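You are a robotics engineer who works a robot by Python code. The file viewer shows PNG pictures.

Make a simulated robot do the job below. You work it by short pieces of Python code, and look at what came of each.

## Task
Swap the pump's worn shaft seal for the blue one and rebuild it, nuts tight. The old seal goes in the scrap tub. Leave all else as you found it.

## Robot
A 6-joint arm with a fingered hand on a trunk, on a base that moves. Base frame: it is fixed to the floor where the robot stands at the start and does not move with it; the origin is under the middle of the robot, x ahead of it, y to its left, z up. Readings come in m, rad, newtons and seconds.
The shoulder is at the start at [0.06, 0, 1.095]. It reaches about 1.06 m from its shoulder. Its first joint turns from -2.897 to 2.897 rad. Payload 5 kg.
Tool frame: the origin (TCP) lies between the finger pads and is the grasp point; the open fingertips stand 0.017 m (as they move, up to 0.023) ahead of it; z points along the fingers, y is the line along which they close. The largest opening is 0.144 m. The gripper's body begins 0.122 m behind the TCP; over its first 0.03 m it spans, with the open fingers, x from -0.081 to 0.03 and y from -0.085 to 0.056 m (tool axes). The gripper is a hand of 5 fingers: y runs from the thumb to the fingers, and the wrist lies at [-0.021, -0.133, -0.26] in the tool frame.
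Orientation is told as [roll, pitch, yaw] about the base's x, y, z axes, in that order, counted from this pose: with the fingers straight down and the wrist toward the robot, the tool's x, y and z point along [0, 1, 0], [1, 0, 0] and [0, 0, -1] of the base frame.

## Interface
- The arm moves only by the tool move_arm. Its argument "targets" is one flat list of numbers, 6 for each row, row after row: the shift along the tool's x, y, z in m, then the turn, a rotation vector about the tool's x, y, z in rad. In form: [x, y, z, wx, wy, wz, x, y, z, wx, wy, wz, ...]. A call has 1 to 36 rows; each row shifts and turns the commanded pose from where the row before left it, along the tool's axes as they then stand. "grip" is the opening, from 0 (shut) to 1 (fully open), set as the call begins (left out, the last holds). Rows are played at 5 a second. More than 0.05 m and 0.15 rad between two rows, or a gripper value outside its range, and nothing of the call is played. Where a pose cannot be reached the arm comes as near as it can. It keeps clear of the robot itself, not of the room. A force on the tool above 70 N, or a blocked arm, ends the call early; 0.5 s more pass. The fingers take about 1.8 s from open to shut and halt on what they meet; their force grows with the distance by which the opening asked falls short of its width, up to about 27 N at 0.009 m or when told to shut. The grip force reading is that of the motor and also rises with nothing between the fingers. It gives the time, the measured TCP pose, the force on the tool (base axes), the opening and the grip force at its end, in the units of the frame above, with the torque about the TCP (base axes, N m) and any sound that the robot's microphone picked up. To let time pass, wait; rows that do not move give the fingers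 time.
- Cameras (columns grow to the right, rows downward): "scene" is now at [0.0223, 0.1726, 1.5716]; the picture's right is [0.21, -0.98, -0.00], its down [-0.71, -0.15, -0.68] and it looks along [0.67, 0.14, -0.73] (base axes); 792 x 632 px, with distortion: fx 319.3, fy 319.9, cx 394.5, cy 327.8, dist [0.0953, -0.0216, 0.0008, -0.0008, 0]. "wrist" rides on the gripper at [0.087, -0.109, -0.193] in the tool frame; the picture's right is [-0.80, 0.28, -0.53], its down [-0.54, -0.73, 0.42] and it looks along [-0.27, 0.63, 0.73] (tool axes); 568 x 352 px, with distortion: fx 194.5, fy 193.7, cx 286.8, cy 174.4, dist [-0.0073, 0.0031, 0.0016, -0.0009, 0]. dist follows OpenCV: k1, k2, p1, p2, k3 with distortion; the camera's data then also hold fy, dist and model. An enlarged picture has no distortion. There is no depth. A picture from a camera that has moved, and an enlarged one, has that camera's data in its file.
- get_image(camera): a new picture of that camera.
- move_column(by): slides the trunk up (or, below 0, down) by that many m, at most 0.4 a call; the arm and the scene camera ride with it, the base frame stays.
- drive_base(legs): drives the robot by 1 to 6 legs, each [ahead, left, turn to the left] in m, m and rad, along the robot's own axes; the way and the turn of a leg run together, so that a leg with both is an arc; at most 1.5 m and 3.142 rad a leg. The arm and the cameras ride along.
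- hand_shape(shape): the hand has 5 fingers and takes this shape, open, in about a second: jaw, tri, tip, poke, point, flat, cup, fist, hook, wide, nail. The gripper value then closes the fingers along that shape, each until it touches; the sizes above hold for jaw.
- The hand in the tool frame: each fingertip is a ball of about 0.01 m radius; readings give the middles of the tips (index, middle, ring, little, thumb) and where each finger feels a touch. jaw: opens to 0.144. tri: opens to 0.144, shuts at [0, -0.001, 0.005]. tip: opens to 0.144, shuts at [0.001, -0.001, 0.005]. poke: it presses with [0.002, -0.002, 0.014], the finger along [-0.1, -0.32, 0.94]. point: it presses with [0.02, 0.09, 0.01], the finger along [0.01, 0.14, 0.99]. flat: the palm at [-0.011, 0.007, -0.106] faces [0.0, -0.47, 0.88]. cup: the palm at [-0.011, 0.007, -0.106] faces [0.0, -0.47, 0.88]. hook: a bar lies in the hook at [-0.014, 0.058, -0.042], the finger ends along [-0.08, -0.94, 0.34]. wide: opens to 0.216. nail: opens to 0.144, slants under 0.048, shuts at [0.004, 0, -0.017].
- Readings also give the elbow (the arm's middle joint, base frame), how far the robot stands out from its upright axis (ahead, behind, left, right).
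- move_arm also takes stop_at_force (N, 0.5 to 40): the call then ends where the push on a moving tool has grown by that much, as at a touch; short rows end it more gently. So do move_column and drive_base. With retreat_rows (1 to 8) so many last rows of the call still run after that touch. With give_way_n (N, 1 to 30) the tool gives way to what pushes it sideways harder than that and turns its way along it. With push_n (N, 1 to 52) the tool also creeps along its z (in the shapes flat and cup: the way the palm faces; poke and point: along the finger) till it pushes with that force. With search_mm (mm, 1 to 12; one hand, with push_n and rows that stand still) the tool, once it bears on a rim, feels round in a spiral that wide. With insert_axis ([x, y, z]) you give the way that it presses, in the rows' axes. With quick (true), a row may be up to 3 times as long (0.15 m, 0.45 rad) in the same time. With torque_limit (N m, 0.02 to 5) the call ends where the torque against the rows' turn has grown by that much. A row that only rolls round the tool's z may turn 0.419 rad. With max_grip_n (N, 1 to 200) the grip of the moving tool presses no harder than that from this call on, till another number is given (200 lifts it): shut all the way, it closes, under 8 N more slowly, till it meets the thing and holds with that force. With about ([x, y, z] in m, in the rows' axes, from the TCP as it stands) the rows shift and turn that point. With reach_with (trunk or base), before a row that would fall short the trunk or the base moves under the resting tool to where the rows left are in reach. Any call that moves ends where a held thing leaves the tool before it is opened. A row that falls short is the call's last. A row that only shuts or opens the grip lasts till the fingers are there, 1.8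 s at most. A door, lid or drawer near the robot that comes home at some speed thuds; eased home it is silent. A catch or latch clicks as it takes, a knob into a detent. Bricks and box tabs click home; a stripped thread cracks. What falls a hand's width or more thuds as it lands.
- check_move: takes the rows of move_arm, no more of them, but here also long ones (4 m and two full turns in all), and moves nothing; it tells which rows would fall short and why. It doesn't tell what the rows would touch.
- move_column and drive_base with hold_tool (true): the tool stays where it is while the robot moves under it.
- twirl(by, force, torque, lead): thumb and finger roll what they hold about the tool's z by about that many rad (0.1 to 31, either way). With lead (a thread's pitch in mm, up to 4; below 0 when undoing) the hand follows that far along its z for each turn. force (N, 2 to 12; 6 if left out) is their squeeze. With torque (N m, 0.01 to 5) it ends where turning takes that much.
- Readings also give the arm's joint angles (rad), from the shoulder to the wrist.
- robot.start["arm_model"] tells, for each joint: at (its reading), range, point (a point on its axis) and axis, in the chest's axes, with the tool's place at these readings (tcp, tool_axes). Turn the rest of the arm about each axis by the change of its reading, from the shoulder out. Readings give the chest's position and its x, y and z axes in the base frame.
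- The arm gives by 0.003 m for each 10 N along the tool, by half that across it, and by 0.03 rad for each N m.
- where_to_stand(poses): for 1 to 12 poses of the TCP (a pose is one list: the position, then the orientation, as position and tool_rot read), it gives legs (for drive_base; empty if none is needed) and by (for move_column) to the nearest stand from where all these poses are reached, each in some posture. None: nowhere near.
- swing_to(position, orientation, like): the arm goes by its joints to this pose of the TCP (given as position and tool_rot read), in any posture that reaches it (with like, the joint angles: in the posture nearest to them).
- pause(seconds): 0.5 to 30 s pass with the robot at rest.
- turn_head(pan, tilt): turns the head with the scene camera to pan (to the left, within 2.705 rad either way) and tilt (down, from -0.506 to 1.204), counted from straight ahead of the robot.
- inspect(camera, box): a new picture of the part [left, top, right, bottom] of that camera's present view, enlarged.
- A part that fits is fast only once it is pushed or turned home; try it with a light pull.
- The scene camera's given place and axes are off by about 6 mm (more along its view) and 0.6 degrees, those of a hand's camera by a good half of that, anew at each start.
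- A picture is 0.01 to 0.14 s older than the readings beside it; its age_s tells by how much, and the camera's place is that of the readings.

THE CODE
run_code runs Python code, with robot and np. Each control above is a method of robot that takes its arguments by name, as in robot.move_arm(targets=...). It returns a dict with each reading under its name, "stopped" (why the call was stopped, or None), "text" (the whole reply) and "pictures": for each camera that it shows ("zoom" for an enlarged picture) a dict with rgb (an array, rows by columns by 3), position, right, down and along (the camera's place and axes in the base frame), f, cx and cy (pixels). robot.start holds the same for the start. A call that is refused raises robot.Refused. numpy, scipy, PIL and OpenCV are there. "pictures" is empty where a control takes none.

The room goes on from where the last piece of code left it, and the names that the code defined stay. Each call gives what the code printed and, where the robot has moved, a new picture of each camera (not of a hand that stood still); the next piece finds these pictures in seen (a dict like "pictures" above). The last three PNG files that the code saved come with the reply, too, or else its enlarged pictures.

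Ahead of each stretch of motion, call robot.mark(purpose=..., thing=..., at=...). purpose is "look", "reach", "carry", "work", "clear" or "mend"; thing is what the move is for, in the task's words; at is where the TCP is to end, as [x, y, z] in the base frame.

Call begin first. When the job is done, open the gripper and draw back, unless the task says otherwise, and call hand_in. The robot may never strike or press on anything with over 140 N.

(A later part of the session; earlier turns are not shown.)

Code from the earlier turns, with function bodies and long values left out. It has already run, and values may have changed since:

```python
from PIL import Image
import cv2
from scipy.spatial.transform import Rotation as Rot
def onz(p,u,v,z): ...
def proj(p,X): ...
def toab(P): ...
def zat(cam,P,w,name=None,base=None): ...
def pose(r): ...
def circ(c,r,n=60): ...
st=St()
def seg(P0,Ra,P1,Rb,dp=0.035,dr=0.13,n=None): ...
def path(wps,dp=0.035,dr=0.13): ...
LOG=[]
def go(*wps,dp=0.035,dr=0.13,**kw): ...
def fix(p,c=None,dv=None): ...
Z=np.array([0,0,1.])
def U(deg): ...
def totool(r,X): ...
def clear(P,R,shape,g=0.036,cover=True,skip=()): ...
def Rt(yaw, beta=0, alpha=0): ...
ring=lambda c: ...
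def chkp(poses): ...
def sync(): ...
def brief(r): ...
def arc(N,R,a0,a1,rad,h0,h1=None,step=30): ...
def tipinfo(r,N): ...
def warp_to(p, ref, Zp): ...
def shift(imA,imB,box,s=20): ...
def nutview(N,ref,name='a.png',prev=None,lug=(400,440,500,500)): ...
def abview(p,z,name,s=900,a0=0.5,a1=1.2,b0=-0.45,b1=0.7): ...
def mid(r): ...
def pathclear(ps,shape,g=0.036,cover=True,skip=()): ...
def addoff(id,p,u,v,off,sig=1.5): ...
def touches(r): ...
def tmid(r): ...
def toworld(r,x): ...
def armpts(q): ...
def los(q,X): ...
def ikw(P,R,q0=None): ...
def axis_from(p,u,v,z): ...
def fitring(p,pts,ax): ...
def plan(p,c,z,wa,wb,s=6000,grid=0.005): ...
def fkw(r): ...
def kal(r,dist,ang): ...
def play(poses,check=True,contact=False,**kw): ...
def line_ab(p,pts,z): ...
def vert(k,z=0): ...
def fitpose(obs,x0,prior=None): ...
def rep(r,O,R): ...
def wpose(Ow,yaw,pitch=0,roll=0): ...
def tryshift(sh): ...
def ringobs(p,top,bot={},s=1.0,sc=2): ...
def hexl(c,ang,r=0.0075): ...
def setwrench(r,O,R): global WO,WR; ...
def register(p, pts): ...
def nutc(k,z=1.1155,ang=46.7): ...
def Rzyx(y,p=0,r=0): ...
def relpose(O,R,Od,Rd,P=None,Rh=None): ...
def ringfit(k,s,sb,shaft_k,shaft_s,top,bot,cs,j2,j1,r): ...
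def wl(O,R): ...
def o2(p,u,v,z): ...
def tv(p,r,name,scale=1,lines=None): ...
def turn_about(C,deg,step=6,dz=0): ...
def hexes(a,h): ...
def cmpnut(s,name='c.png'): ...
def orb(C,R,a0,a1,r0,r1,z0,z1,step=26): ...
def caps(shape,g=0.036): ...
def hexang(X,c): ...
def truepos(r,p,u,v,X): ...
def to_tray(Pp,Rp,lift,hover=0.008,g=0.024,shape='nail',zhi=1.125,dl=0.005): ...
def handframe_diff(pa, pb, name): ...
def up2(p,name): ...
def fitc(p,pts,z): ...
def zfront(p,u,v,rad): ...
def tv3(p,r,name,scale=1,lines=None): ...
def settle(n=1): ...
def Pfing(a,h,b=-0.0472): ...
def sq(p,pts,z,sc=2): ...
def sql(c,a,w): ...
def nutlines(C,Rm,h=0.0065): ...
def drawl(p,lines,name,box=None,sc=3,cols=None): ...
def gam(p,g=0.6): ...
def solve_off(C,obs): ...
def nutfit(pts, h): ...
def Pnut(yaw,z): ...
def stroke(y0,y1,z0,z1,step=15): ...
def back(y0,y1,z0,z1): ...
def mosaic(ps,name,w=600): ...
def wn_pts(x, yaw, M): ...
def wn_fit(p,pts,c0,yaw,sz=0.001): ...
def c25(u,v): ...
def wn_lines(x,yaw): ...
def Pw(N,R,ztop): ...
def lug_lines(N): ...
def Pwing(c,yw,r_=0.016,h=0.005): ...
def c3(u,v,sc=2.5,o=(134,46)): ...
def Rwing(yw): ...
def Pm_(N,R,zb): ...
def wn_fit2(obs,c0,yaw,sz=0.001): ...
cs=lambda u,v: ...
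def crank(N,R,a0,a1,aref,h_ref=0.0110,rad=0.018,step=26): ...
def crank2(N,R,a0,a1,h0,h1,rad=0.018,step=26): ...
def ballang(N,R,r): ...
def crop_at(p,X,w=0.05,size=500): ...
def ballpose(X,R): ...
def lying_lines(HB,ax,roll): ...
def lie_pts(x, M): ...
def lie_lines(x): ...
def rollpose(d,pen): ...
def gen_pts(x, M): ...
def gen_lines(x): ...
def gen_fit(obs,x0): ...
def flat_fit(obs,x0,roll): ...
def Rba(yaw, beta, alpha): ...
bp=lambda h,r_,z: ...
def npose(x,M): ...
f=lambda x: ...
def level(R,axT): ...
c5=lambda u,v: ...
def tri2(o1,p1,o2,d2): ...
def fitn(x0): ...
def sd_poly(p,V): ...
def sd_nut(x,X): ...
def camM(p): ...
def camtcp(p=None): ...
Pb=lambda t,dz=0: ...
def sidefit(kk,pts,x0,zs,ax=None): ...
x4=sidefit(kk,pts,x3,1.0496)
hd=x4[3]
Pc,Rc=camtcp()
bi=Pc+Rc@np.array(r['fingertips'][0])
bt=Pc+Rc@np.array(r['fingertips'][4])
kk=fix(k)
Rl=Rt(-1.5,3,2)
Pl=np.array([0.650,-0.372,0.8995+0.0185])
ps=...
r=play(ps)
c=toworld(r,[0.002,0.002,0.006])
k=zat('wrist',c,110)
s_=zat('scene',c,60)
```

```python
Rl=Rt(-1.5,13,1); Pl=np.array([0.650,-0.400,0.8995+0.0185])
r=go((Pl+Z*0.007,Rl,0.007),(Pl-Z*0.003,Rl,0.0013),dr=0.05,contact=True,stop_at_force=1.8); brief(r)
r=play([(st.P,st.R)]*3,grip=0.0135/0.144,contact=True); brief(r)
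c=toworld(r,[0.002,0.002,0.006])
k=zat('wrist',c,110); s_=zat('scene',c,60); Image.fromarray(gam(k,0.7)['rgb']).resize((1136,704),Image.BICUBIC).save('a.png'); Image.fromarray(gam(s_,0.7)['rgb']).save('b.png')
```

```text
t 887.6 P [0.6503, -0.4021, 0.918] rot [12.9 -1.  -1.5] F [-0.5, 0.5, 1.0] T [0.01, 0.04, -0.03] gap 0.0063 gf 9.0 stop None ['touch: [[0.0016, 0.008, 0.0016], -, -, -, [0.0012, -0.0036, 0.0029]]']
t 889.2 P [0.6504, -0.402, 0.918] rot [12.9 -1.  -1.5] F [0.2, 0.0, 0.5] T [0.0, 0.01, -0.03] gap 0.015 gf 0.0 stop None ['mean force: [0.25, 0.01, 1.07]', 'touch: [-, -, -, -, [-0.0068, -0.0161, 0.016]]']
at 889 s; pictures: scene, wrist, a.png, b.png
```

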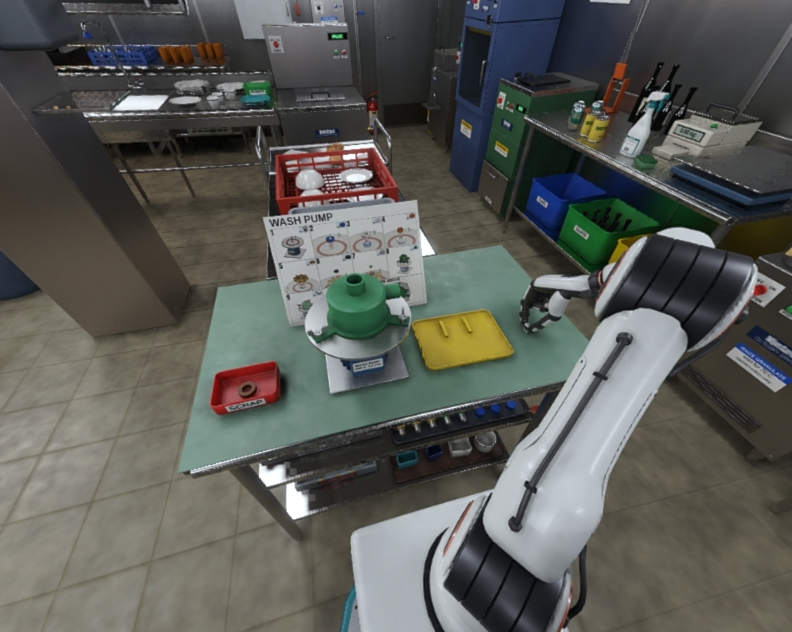

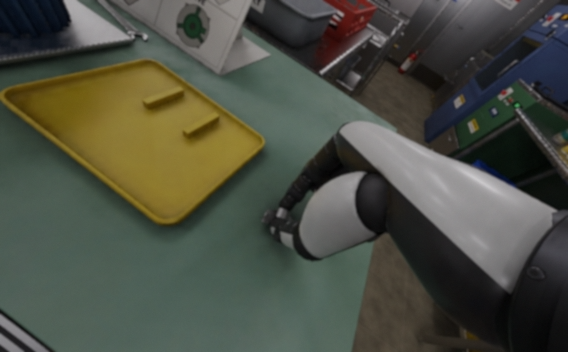

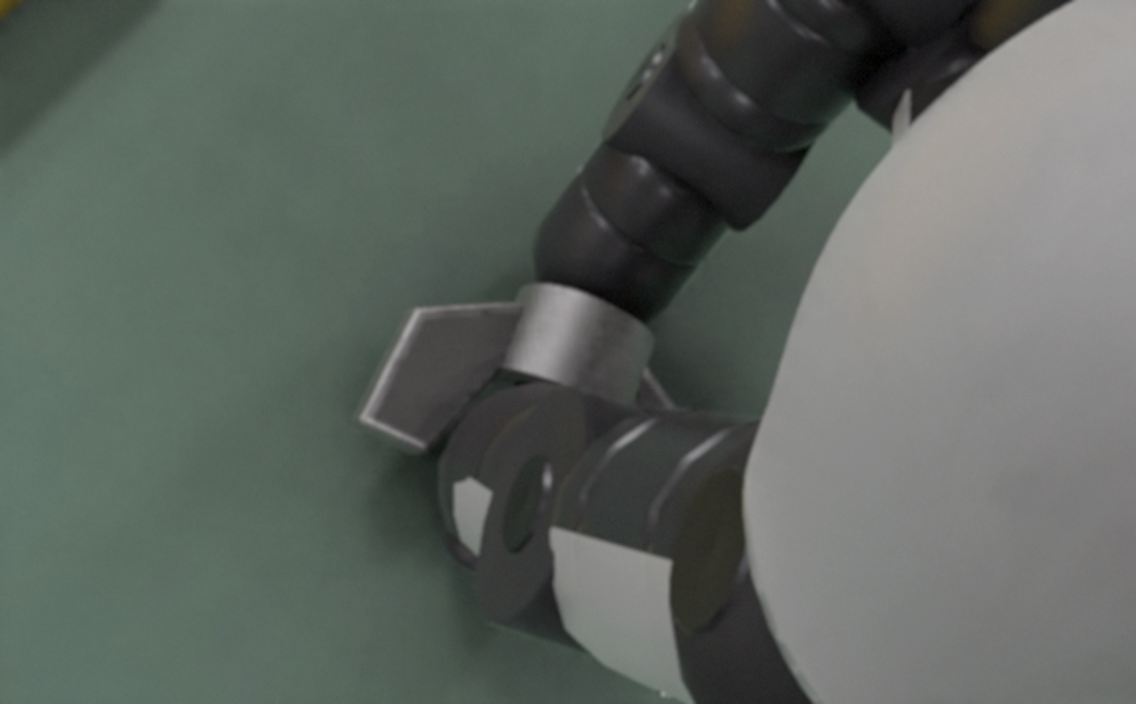

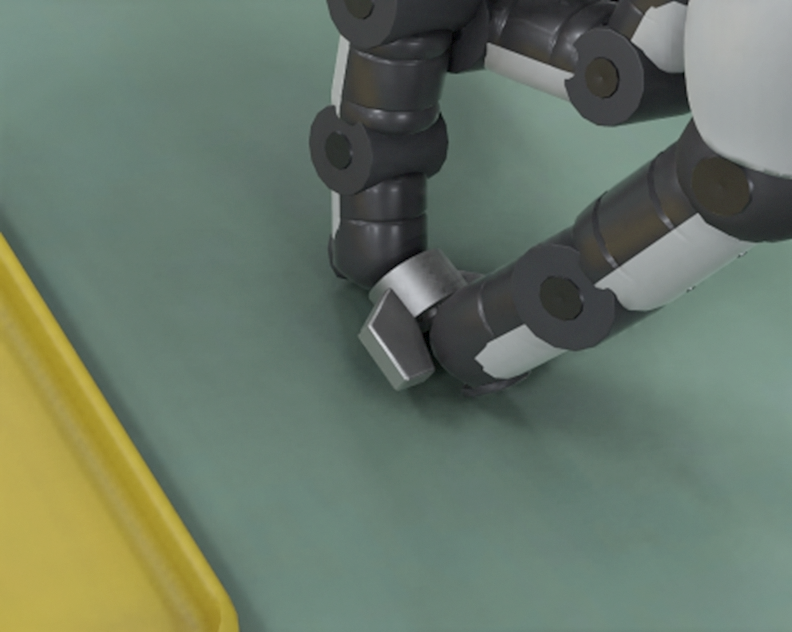

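```python
r=go((st.P+Z*0.0006,None),(st.P+Z*0.002,None),(st.P+Z*0.006,None),(st.P+Z*0.018,None,0.006),grip=0.03/0.144,contact=True)
Rn_=Rt(-89.5,0,-13)
r=go((np.array([0.641,-0.402,0.975]),Rn_)); brief(r)
c=np.array([0.650,-0.402,0.908])
k=zat('wrist',c,90); s_=zat('scene',c,50); kk=fix(k); ss=fix(s_)
x5=np.r_[0.658,-0.402,0.9083,0,0,13]
drawl(gam(kk,0.7),gen_lines(x5),'a.png',(134,46,434,306),sc=2.5); drawl(gam(ss,0.7),gen_lines(x5),'b.png',(246,166,546,466),sc=2.5)
```

```text
t 894.6 P [0.6402, -0.4021, 0.9765] rot [  0.2  12.9 -89.8] F [1.0, 0.7, 0.2] T [0.01, -0.02, 0.0] gap 0.0303 gf 0.0 stop None []
at 895 s; pictures: scene, wrist, a.png, b.png
```

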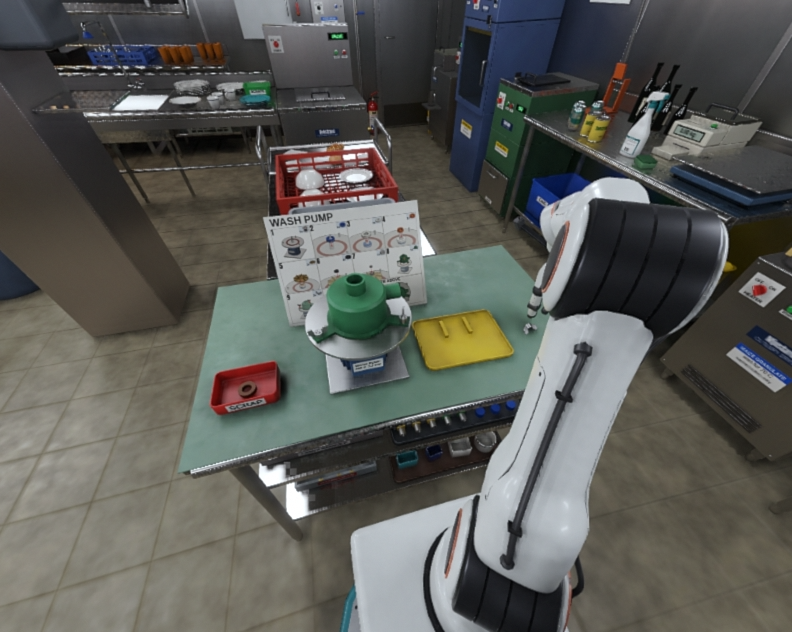

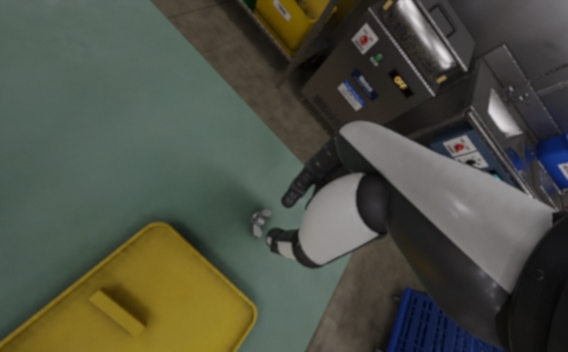

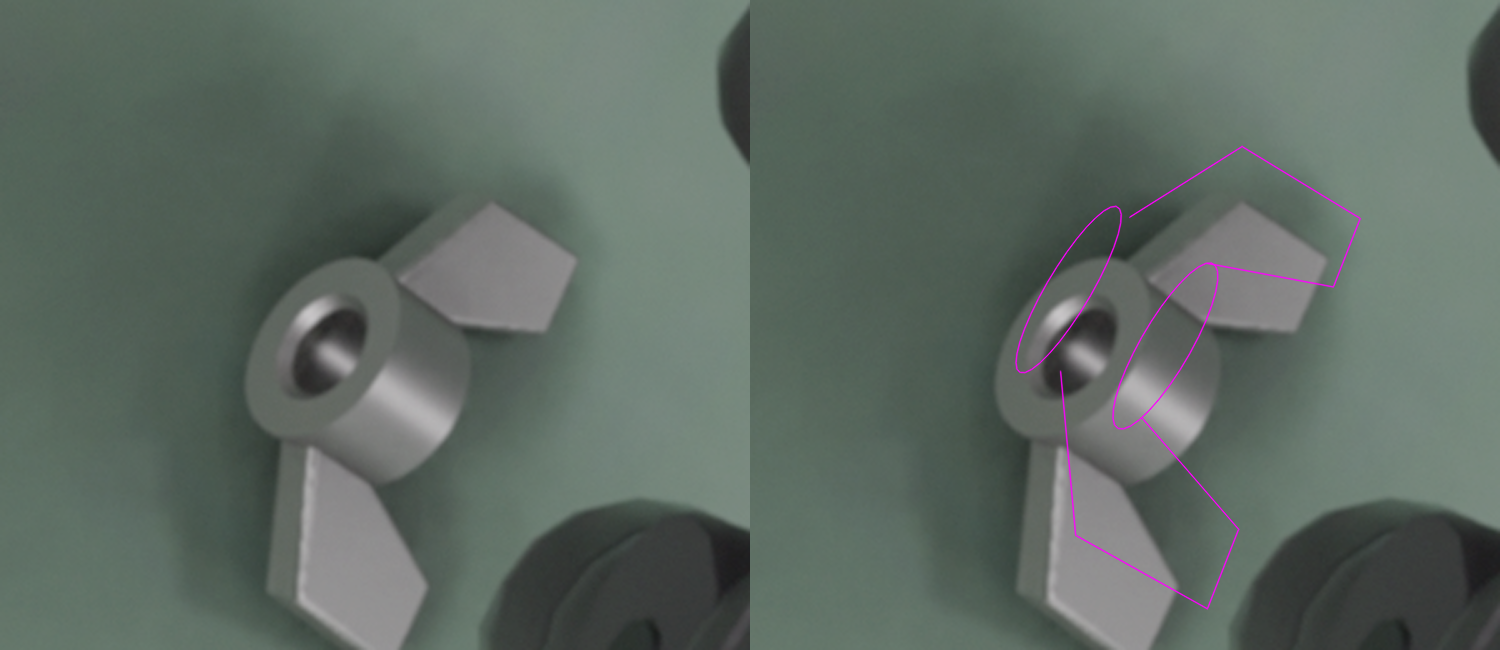

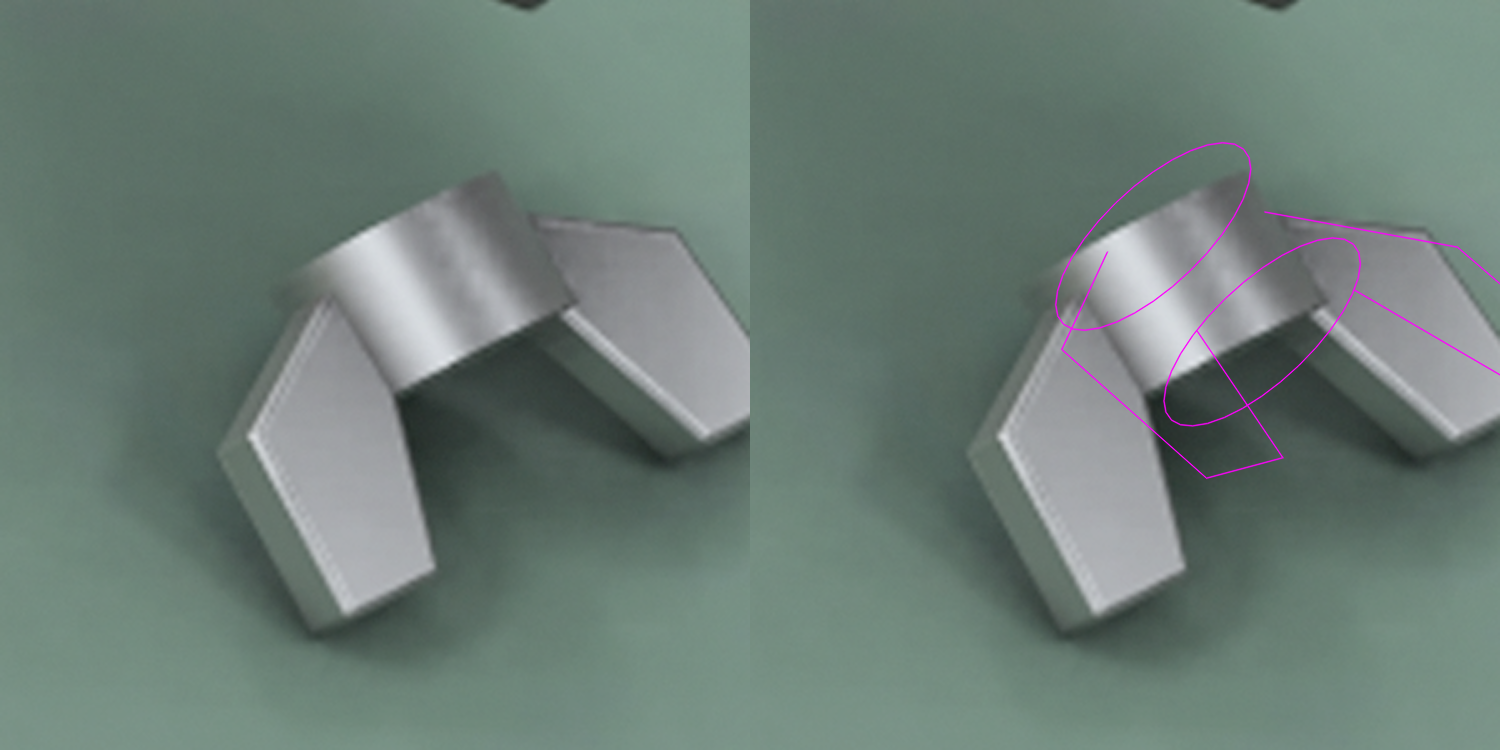

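```python
pts=[c3(*q) if q else None for q in [(297,602),None,(429,587),(491,201),(578,260),(545,332),(322,347),None]]
x5=sidefit(kk,pts,np.r_[0.658,-0.398,0.9123,0,-27,0],0.8995)
pts=[c3(*q,o=(246,166)) if q else None for q in [(247,435),(345,616),(436,568),(677,232),None,(702,443),(383,228),(487,350)]]
x6=sidefit(ss,pts,x5,0.8995)
hd=(x5[3]+x6[3])/2
for be in (20,24,27):
    R_=Rt(hd-90,be,0)
    for hn in (0.017,0.019):
        Ct=gen_pts(x5,[[0,hn,0]])[0]; P=Ct-R_@np.array([-0.003,0,-0.0072])
        C=caps('nail',0.045); X=C[:,:3]@R_.T+P; hh=X[:,2]-C[:,3]-0.8995
        print(be,hn,P.round(4),'others',hh[:-36].min().round(4),'nail corner',[((P+R_@np.array([x,0,-0.0053]))[2]-0.8995).round(4) for x in (-0.003,0.003)])
print(LOG[-19]['time']); 
for L in LOG:
    if 824<L['time']<830: print(L['time'],[l for l in L['text'].split('\n') if l.startswith(('touch','fingertips'))])
```

```text
[  0.6562  -0.3968   0.9121   0.8761 -26.5078   0.8298] [-0.2  2.6 -0.1  0.2  1.4 -3.4 -0.1  0.5 -0.3  0.9 -0.5 -1.  -0.4 -0.5]
[  0.657   -0.3978   0.9126   0.8594 -28.5319   0.6696] [  1.4  -0.4   2.6  -1.5  -0.4   1.8   3.9  -1.    1.6   0.1   1.   -1.9 -10.    2.9   0.3  -0.8]
20 0.017 [ 0.6463 -0.3969  0.8988] others 0.0214 nail corner [np.float64(0.0032), np.float64(0.0053)]
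20 0.019 [ 0.6445 -0.397   0.8979] others 0.0205 nail corner [np.float64(0.0023), np.float64(0.0044)]
24 0.017 [ 0.6466 -0.3969  0.8992] others 0.0166 nail corner [np.float64(0.0033), np.float64(0.0057)]
24 0.019 [ 0.6449 -0.397   0.8983] others 0.0157 nail corner [np.float64(0.0024), np.float64(0.0048)]
27 0.017 [ 0.6469 -0.3969  0.8995] others 0.0129 nail corner [np.float64(0.0033), np.float64(0.0061)]
27 0.019 [ 0.6451 -0.397   0.8986] others 0.012 nail corner [np.float64(0.0024), np.float64(0.0052)]
848.7
824.2 ['fingertips: [[0.0023, 0.0329, -0.016], [-0.0126, -0.0051, -0.0672], [-0.0352, -0.0097, -0.0779], [-0.0519, -0.0118, -0.0879], [0.0018, -0.0358, -0.0181]]']
825.9 ['fingertips: [[0.0023, 0.0329, -0.016], [-0.0126, -0.0051, -0.0672], [-0.0352, -0.0097, -0.0779], [-0.0519, -0.0118, -0.0879], [0.0018, -0.0358, -0.0181]]', 'touch: [[0.005, 0.0397, -0.0074], -, -, -, -]']
827.6 ['fingertips: [[0.0031, 0.0283, -0.0159], [-0.0122, -0.0049, -0.0809], [-0.0356, -0.0083, -0.0909], [-0.052, -0.0093, -0.098], [0.0031, -0.03, -0.0188]]', 'touch: [[-0.0013, 0.0251, -0.0076], -, -, -, [-0.002, -0.0211, -0.0084]]']
829.5 ['fingertips: [[0.0031, 0.0283, -0.0159], [-0.0121, -0.003, -0.0833], [-0.0348, -0.0066, -0.0931], [-0.0516, -0.0083, -0.0999], [0.0031, -0.03, -0.0188]]', 'touch: [[-0.0035, 0.022, -0.0069], -, -, -, [-0.0016, -0.0222, -0.0076]]']
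at 895 s; pictures: none, as the robot has not moved
```

```python
w=fix(robot.get_image(camera='wrist')['pictures']['wrist'])
kt=fix(zat('wrist',np.array([0.64,-0.33,0.905]),150))
im=plan(kt,np.array([0.64,-0.34,0.9]),0.9115,0.10,0.14,s=6000); ca,cb=toab(np.array([0.64,-0.34,0.9])); print(ca,cb,im.shape)
Rn_=Rt(hd-90,27,0); Ct=gen_pts(x5,[[0,0.0215,0]])[0]; Pn=Ct-Rn_@np.array([-0.003,-0.0005,-0.0072]); print(Pn)
C=caps('nail',0.043); X=C[:,:3]@Rn_.T+Pn
im=np.ascontiguousarray(im)
for q,rr in zip(X[-18:],C[-18:,3]):
    dz=q[2]-0.913
    if dz<rr:
        a_,b_=toab(q); cv2.circle(im,(int((cb+0.07-b_)*6000),int((ca+0.05-a_)*6000)),int(np.sqrt(rr**2-max(dz,0)**2)*6000),(255,0,255),1)
Image.fromarray(im).save('a.png')
```

```text
0.7004060635871238 -0.18609499211529038 (601, 841, 3)
[ 0.6429 -0.3975  0.8975]
at 895 s; pictures: a.png
```

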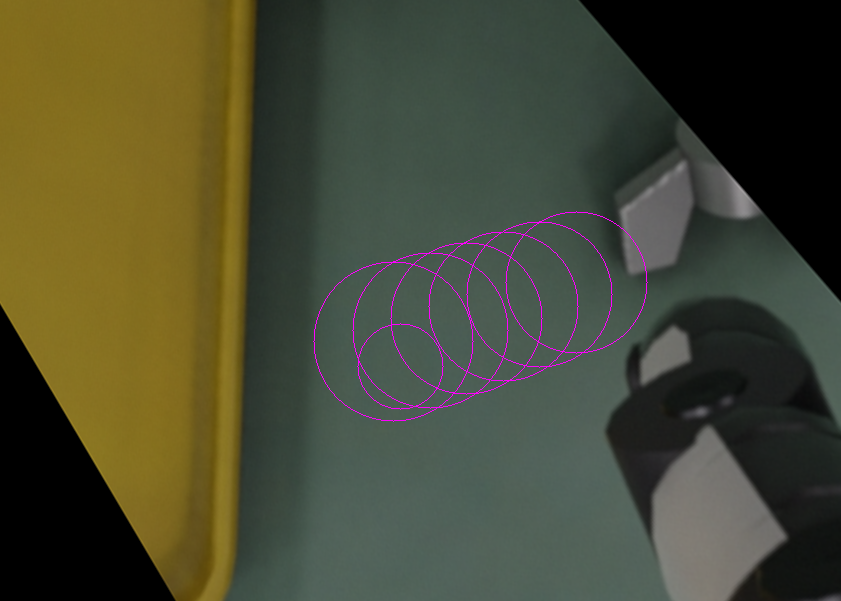

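```python
robot.mark(purpose='mend',thing='toppled wing nut',at=[float(x) for x in Pn])
r=robot.hand_shape(shape='nail'); st.r=r
r=go((Pn+Z*0.035,Rn_,0.008),(Pn+Z*0.013,Rn_,0.005),dr=0.09,grip=0.045/0.144); brief(r)
k=zat('wrist',Ct,120); kk=fix(k); Pc,Rc=camtcp(); print((Pc-st.P).round(4),(pose(r)[0]-st.P).round(4))
drawl(gam(kk,0.7),gen_lines(x5),'a.png',(134,26,434,326),sc=2.5)
s_=zat('scene',Ct,70); ss=fix(s_); drawl(gam(ss,0.7),gen_lines(x6),'b.png',(196,116,596,516),sc=1.8)
```

```text
t 899.2 P [0.6426, -0.3992, 0.913] rot [ 25.4   1.1 -88.9] F [-0.4, 0.5, 1.6] T [0.01, 0.05, -0.01] gap 0.0433 gf 0.0 stop None []
[-0.0002  0.0007  0.0001] [-0.0001 -0.0003  0.0004]
at 899 s; pictures: scene, wrist, a.png, b.png
```

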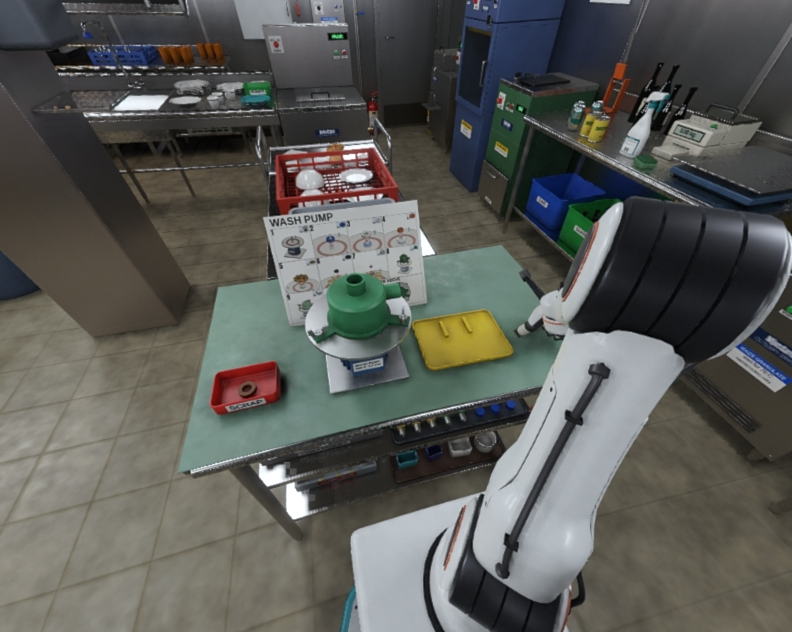

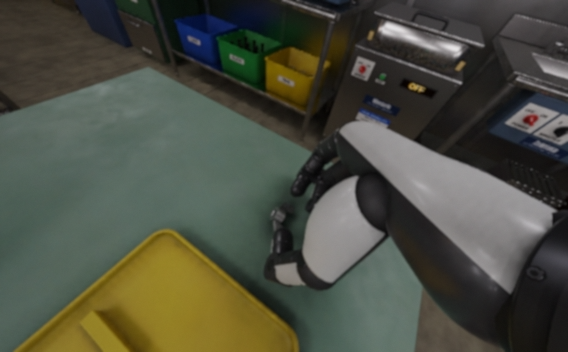

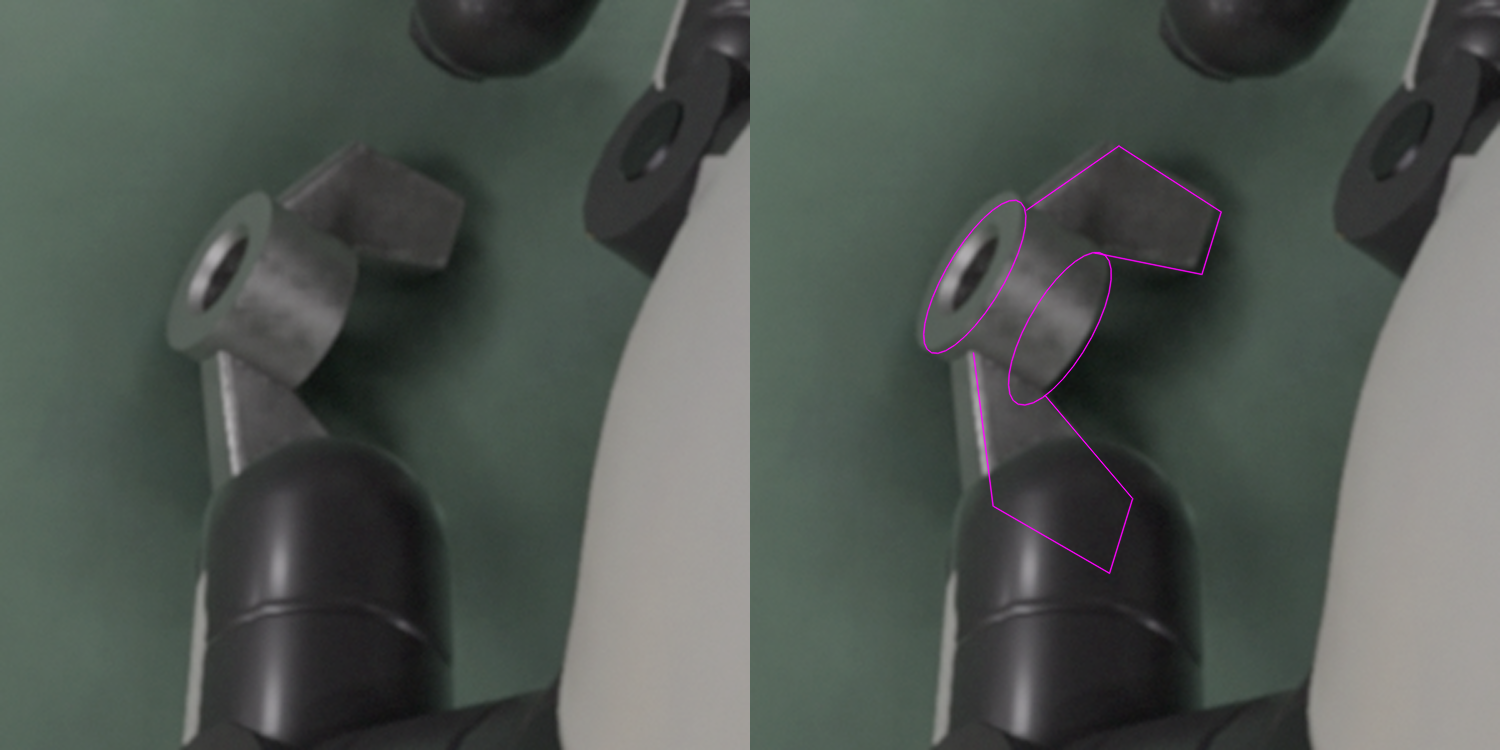

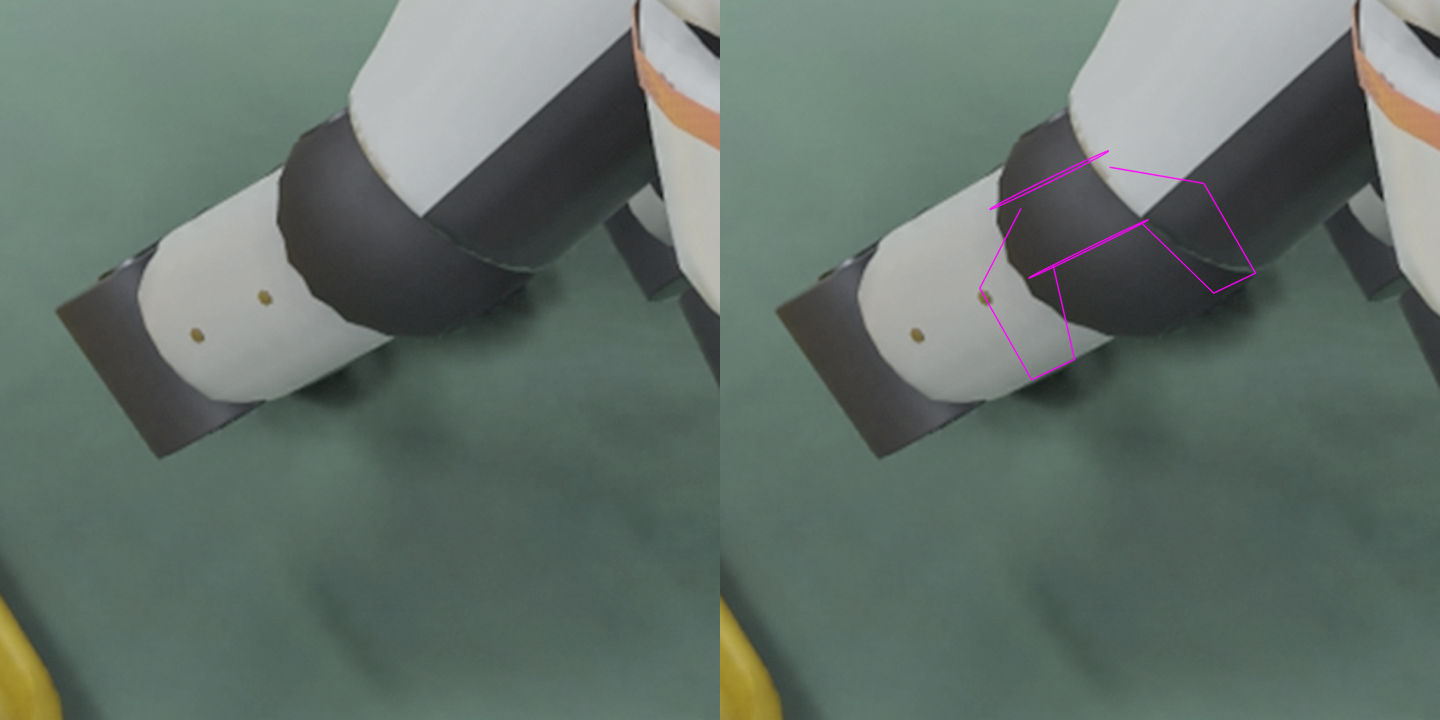

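```python
print(r['text'])
P1=Pn+np.array([0.0007,-0.0005,0])
r=go((P1+Z*0.004,Rn_,0.004),(P1-Z*0.0035,Rn_,0.0013),contact=True,stop_at_force=2.0); brief(r); print(r['fingertips'])
k=zat('wrist',Ct,120); kk=fix(k); Pc,Rc=camtcp(); print(Pc.round(4))
for X in gen_pts(x5,[[0.0214,0.024,0],[-0.0214,0.024,0],[0.0214,0.0096,0],[-0.0214,0.0096,0]]): print(((X-Pc)@Rc).round(4))
drawl(gam(kk,0.7),gen_lines(x5),'a.png',(134,26,434,326),sc=2.5)
```

```text
time: 899.2
position: [0.6426, -0.3992, 0.913]
tool_rot: [0.443, 0.019, -1.551]
ft_force: [-0.4, 0.5, 1.6]
ft_torque: [0.01, 0.05, -0.01]
finger_gap: 0.0433
grasp_force: 0.0
shape: nail
fingertips: [[0.0017, 0.0321, -0.016], [-0.012, -0.0053, -0.0674], [-0.0347, -0.0105, -0.0788], [-0.0531, -0.0105, -0.088], [0.0024, -0.0342, -0.018]]
joint angles: [0.738, 0.29, 0.0, 2.124, -2.142, 0.047, 2.838]
elbow: [0.3393, -0.0198, 1.4243]
joints allow a turn about the tool's z of: [0.0, 0.0]
trunk travel left (down, up): [-0.504, 0.086]
robot x, y, heading: [0.2036, 0.1058, -0.232]
stands out: [0.565, 0.319, 0.319, 0.483]
chest position: [0.2017, 0.1059, 1.0948]
chest axes: [[0.9732, -0.23, -0.0007], [0.23, 0.9732, 0.0006], [0.0005, -0.0007, 1.0]]
head pan, tilt: [-0.248, 0.799]
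Traceback (most recent call last):
  File "code317", line 3, in <module>
    r=go((P1+Z*0.004,Rn_,0.004),(P1-Z*0.0035,Rn_,0.0013),contact=True,stop_at_force=2.0); brief(r); print(r['fingertips'])
  File "code11", line 35, in go
    def go(*wps,dp=0.035,dr=0.13,**kw): return play(path(wps,dp,dr),**kw)
                                               ~~~~^^^^^^^^^^^^^^^^^^^^^^
  File "code69", line 14, in play
    if not t.startswith('every row'): raise RuntimeError(t)
                                      ^^^^^^^^^^^^^^^^^^^^^
RuntimeError: would fall short: row 3 (row 3: joint 6 at its end (1 is at the shoulder); short by 0.005 m and 0.017 rad; another posture of the arm reaches the last pose; with reach_with the robot looks for a place from which the rows are in reach)
at 899 s; pictures: scene, wrist
```

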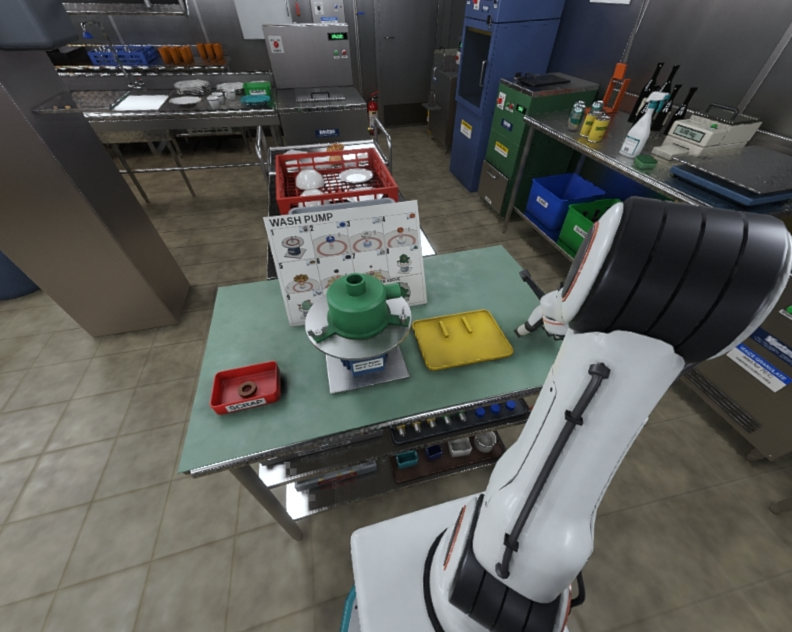

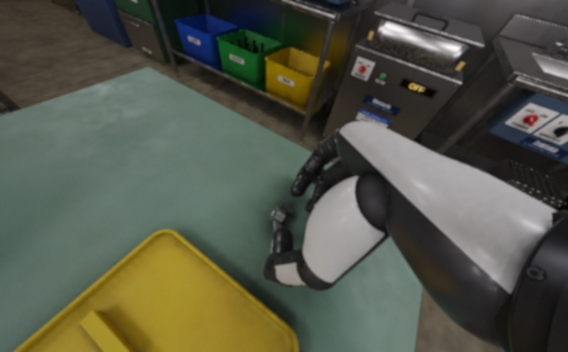

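```python
print(st.P,np.degrees(Rot.from_matrix(st.R@Rn_.T).as_rotvec()).round(2))
st.P,st.R=Pn+Z*0.013,Rn_
for be in (26,24,22,20,18):
  for yo in (0,2):
    R_=Rt(hd-90+yo,be,0); P_=Ct-R_@np.array([-0.003,-0.0005,-0.0072])
    q=ikw(P_,R_); print(be,yo,np.round(q[0] if isinstance(q,tuple) else q,3),chkp(path([(P_,R_,0.004)]))[:60])
```

```text
[ 0.6427 -0.3989  0.9126] [0.76 1.17 0.2 ]
26 0 [ 0.721  0.324  0.     2.126 -2.318  0.103  3.002] every row is in reach
26 2 [ 0.729  0.326  0.     2.114 -2.334  0.071  3.002] every row is in reach
24 0 [ 0.719  0.327  0.     2.128 -2.295  0.113  2.958] every row is in reach
24 2 [ 0.728  0.328  0.     2.118 -2.357  0.082  3.002] every row is in reach
22 0 [ 0.704  0.328  0.     2.112 -1.868  0.127  2.515] every row is in reach
22 2 [ 0.718  0.329  0.     2.11  -1.998  0.092  2.626] every row is in reach
20 0 [ 0.69   0.33   0.     2.096 -1.577  0.158  2.199] every row is in reach
20 2 [ 0.703  0.331  0.     2.095 -1.597  0.122  2.2  ] every row is in reach
18 0 [ 0.676  0.334  0.     2.079 -1.401  0.198  1.992] every row is in reach
18 2 [ 0.688  0.334  0.     2.079 -1.383  0.162  1.956] every row is in reach
at 899 s; pictures: scene, wrist
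```

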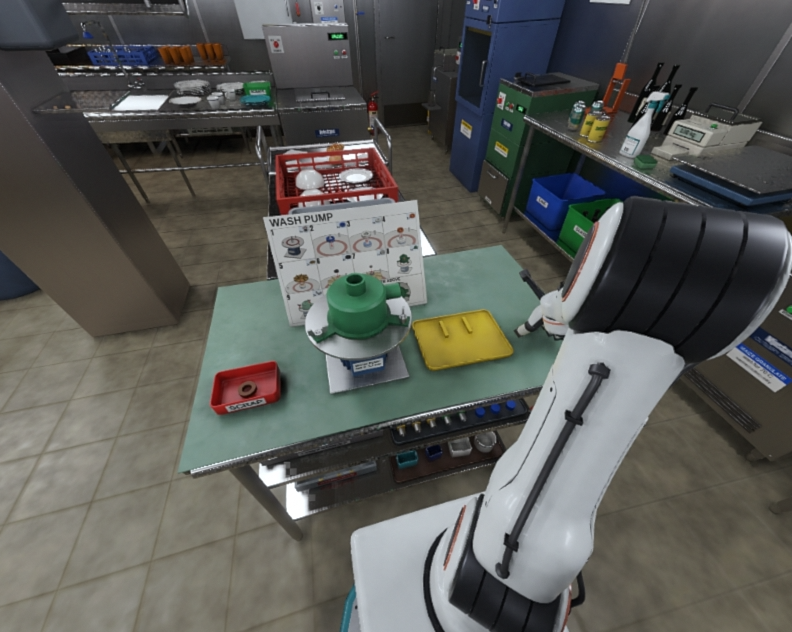

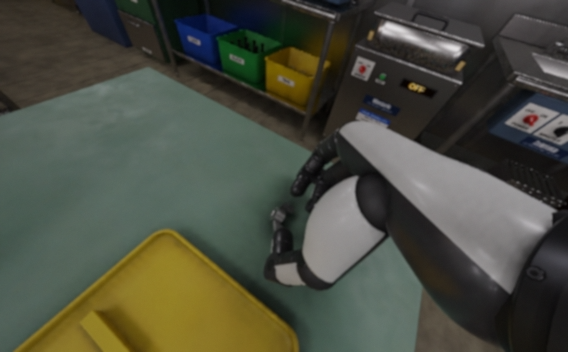

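```python
Rn_=Rt(hd-90.5,21,0); Pn=Ct-Rn_@np.array([-0.003,-0.0005,-0.0072])+np.array([0.0007,-0.0005,0])
ps=seg(st.P,st.R,Pn+Z*0.011,Rn_,n=6)+[(Pn+Z*0.009,Rn_),(Pn+Z*0.007,Rn_)]
r=play(ps,contact=True); brief(r); print(r['joint angles'])
k=zat('wrist',Ct,120); kk=fix(k); Pc,Rc=camtcp(); print((Pc-st.P).round(4),(pose(r)[0]-st.P).round(4),np.degrees(Rot.from_matrix(Rc@Rn_.T).as_rotvec()).round(2))
drawl(gam(kk,0.7),gen_lines(x5),'a.png',(134,26,434,326),sc=2.5)
```

```text
t 901.3 P [0.6417, -0.3983, 0.9073] rot [ 19.4   0.9 -89.5] F [0.3, 0.0, -0.6] T [0.0, 0.01, 0.01] gap 0.0433 gf 0.0 stop None []
[0.691, 0.309, 0.0, 2.077, -1.18, 0.175, 1.791]
[-0.0007 -0.002   0.0021] [-0.0013 -0.0003  0.0034] [0.86 1.66 0.28]
at 901 s; pictures: scene, wrist, a.png
```

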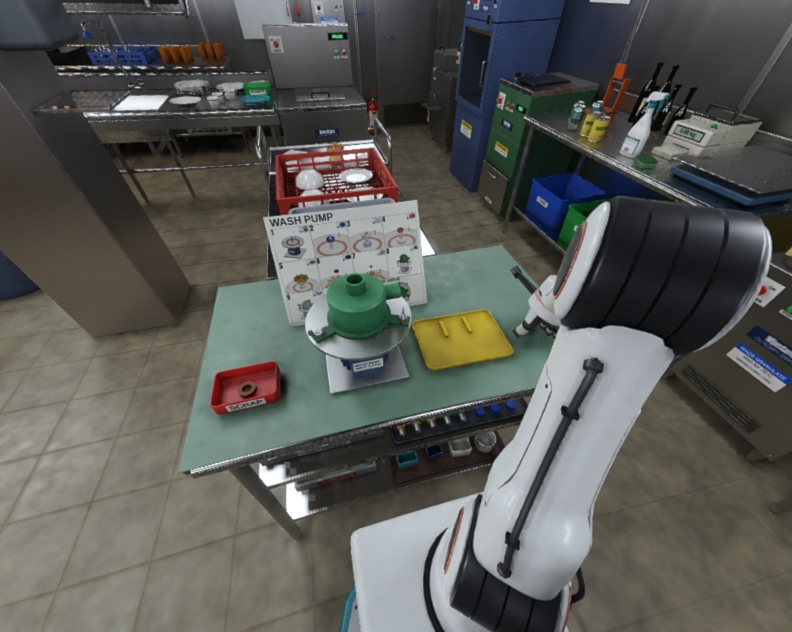

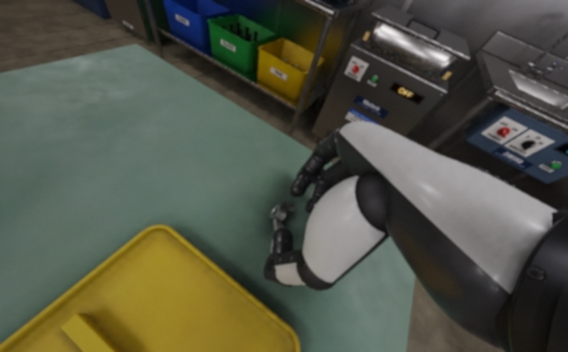

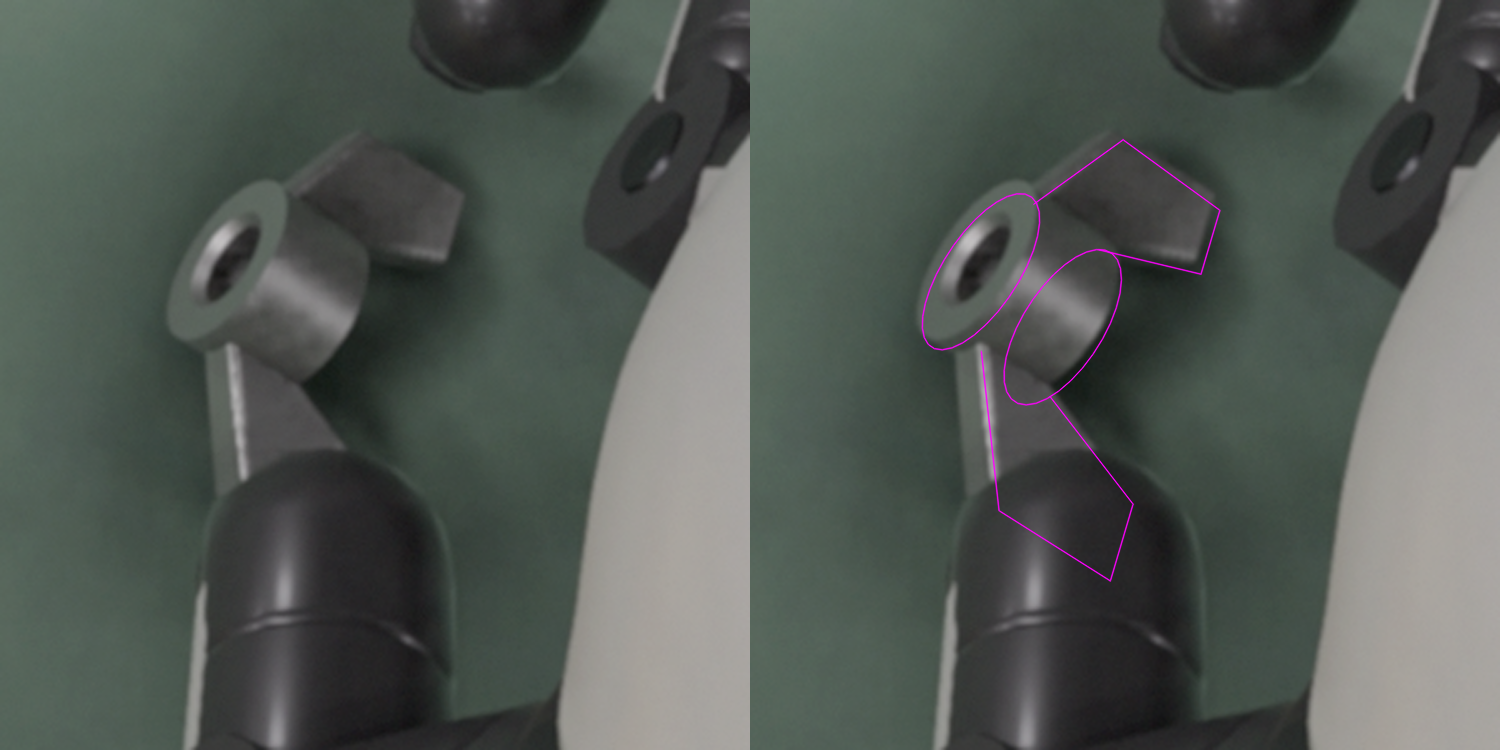

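```python
c_old=gen_pts(x5,[[0,0.012,0]])[0]; uv0=proj(kk,c_old)[0]; dN=onz(kk,uv0[0]-5/2.5,uv0[1]-10/2.5,c_old[2])-c_old; print(dN.round(4))
x5[:3]+=dN; Ct=gen_pts(x5,[[0,0.0210,0]])[0]
st.P,st.R=Pc.copy(),pose(r)[1]; Rn_=st.R.copy()
Pn=Ct-Rn_@np.array([-0.003,-0.0008,-0.0072]); print(Pn,st.P)
r=go((np.r_[Pn[:2],st.P[2]-0.003],Rn_,0.002),(np.r_[Pn[:2],0.8935],Rn_,0.0013),contact=True,stop_at_force=2.0); brief(r); print(r['fingertips'])
k=zat('wrist',Ct,120); kk=fix(k); Pc,Rc=camtcp(); print(Pc.round(4))
for X in gen_pts(x5,[[0.0214,0.024,0],[-0.0214,0.024,0],[0.0214,0.0096,0],[-0.0214,0.0096,0]]): print(((X-Pc)@Rc).round(4))
drawl(gam(kk,0.7),gen_lines(x5),'a.png',(134,26,434,326),sc=2.5)
```

```text
[ 0.0008 -0.0008  0.    ]
[ 0.6434 -0.3985  0.8969] [ 0.6423 -0.4     0.906 ]
t 903.5 P [0.6431, -0.398, 0.8949] rot [ 19.4   0.8 -89.5] F [-0.2, 0.2, 1.5] T [-0.04, 0.0, -0.03] gap 0.0433 gf 0.0 stop None ['touch: [[-0.0037, 0.0258, -0.0071], -, -, -, -]']
[[0.0017, 0.0317, -0.017], [-0.012, -0.0053, -0.0674], [-0.0347, -0.0105, -0.0788], [-0.0531, -0.0105, -0.088], [0.0024, -0.0342, -0.018]]
[ 0.6436 -0.3979  0.894 ]
[-0.0054 -0.0216 -0.0097]
[-0.0049  0.0212 -0.0096]
[ 0.0089 -0.0218 -0.0115]
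[ 0.0094  0.021  -0.0115]
at 903 s; pictures: scene, wrist, a.png
```

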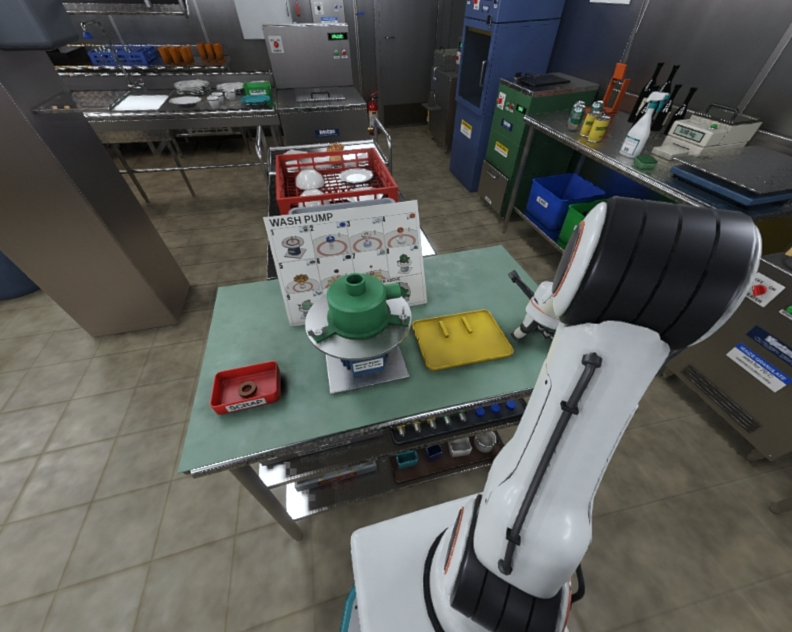

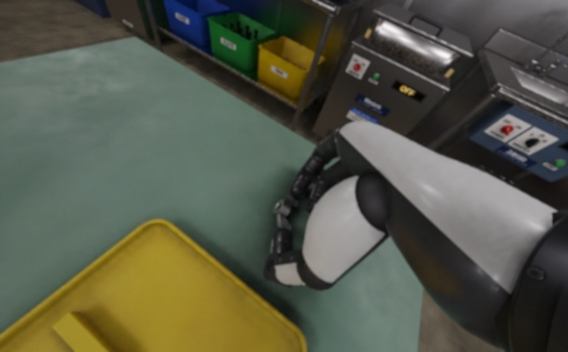

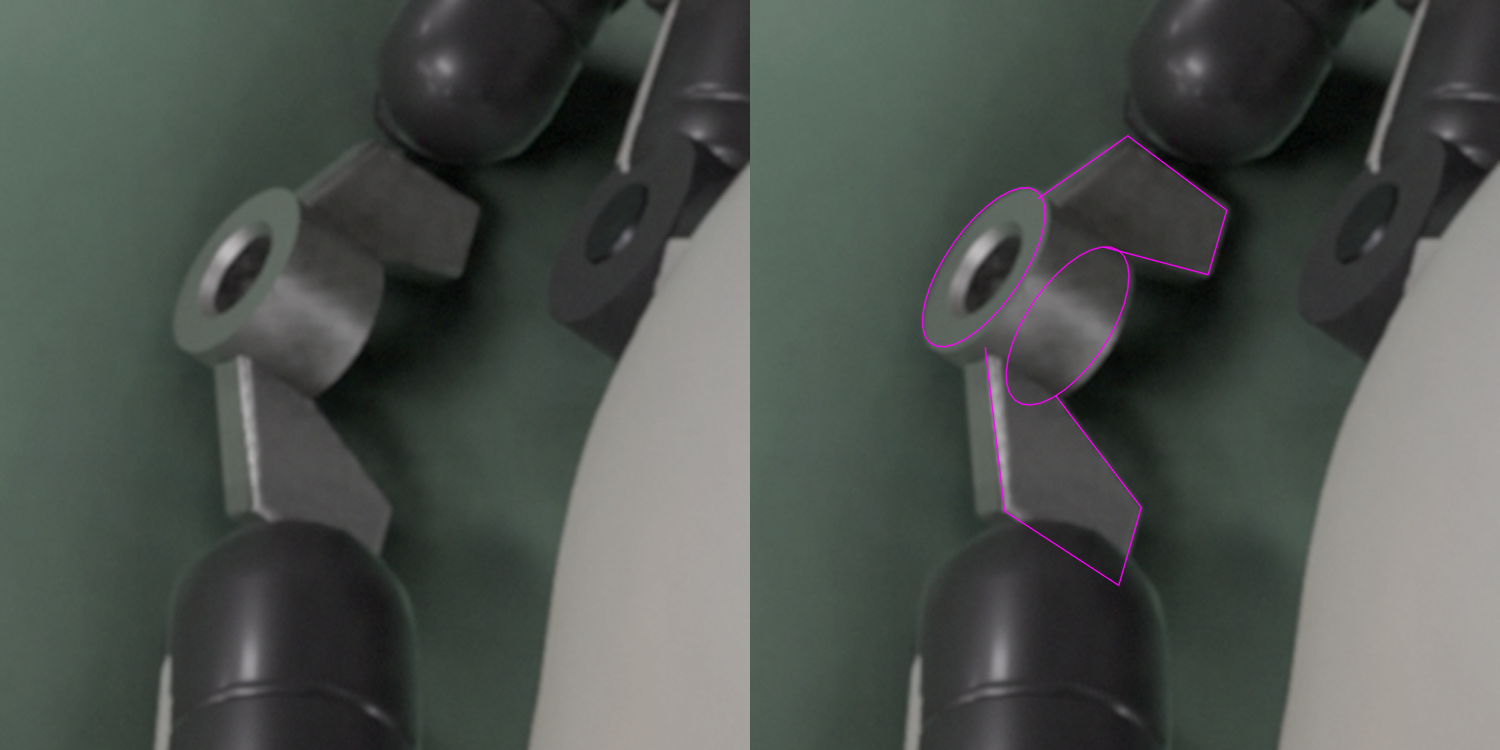

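```python
P1=st.P+Z*0.0028
r=play([(P1,st.R)]*7,grip=0.0,max_grip_n=6,contact=True); brief(r); print(r['fingertips'])
k=zat('wrist',Ct,120); kk=fix(k); drawl(gam(kk,0.7),gen_lines(x5),'a.png',(134,26,434,326),sc=2.5)
if 0.033<r['finger_gap']<0.042:
    r=go((P1+Z*0.004,None,0.002),(P1+Z*0.016,None,0.005),contact=True); brief(r)
    x7=x5.copy(); x7[2]+=0.016
    k=zat('wrist',Ct+Z*0.016,120); kk=fix(k); drawl(gam(kk,0.7),gen_lines(x7),'b.png',(134,26,434,326),sc=2.5)
```

```text
t 905.3 P [0.6441, -0.398, 0.8978] rot [ 19.4   0.8 -89.5] F [0.2, -1.0, 0.5] T [0.0, -0.01, 0.0] gap 0.0362 gf 5.1 stop None ['mean force: [-0.06, 0.03, 0.47]', 'touch: [[-0.0018, 0.0208, -0.0092], -, -, -, [-0.0009, -0.022, -0.0084]]']
[[0.0035, 0.0283, -0.0162], [-0.0116, -0.0043, -0.081], [-0.0352, -0.0089, -0.0915], [-0.0525, -0.0081, -0.0986], [0.0034, -0.0298, -0.017]]
t 906.9 P [0.6438, -0.3957, 0.9122] rot [ 19.4   0.8 -89.5] F [-0.4, 0.1, -0.5] T [-0.01, -0.01, -0.02] gap 0.0362 gf 6.1 stop None ['touch: [[0.0, 0.0229, -0.0089], -, -, -, [-0.0019, -0.0217, -0.0082]]']
at 907 s; pictures: scene, wrist, a.png, b.png
```

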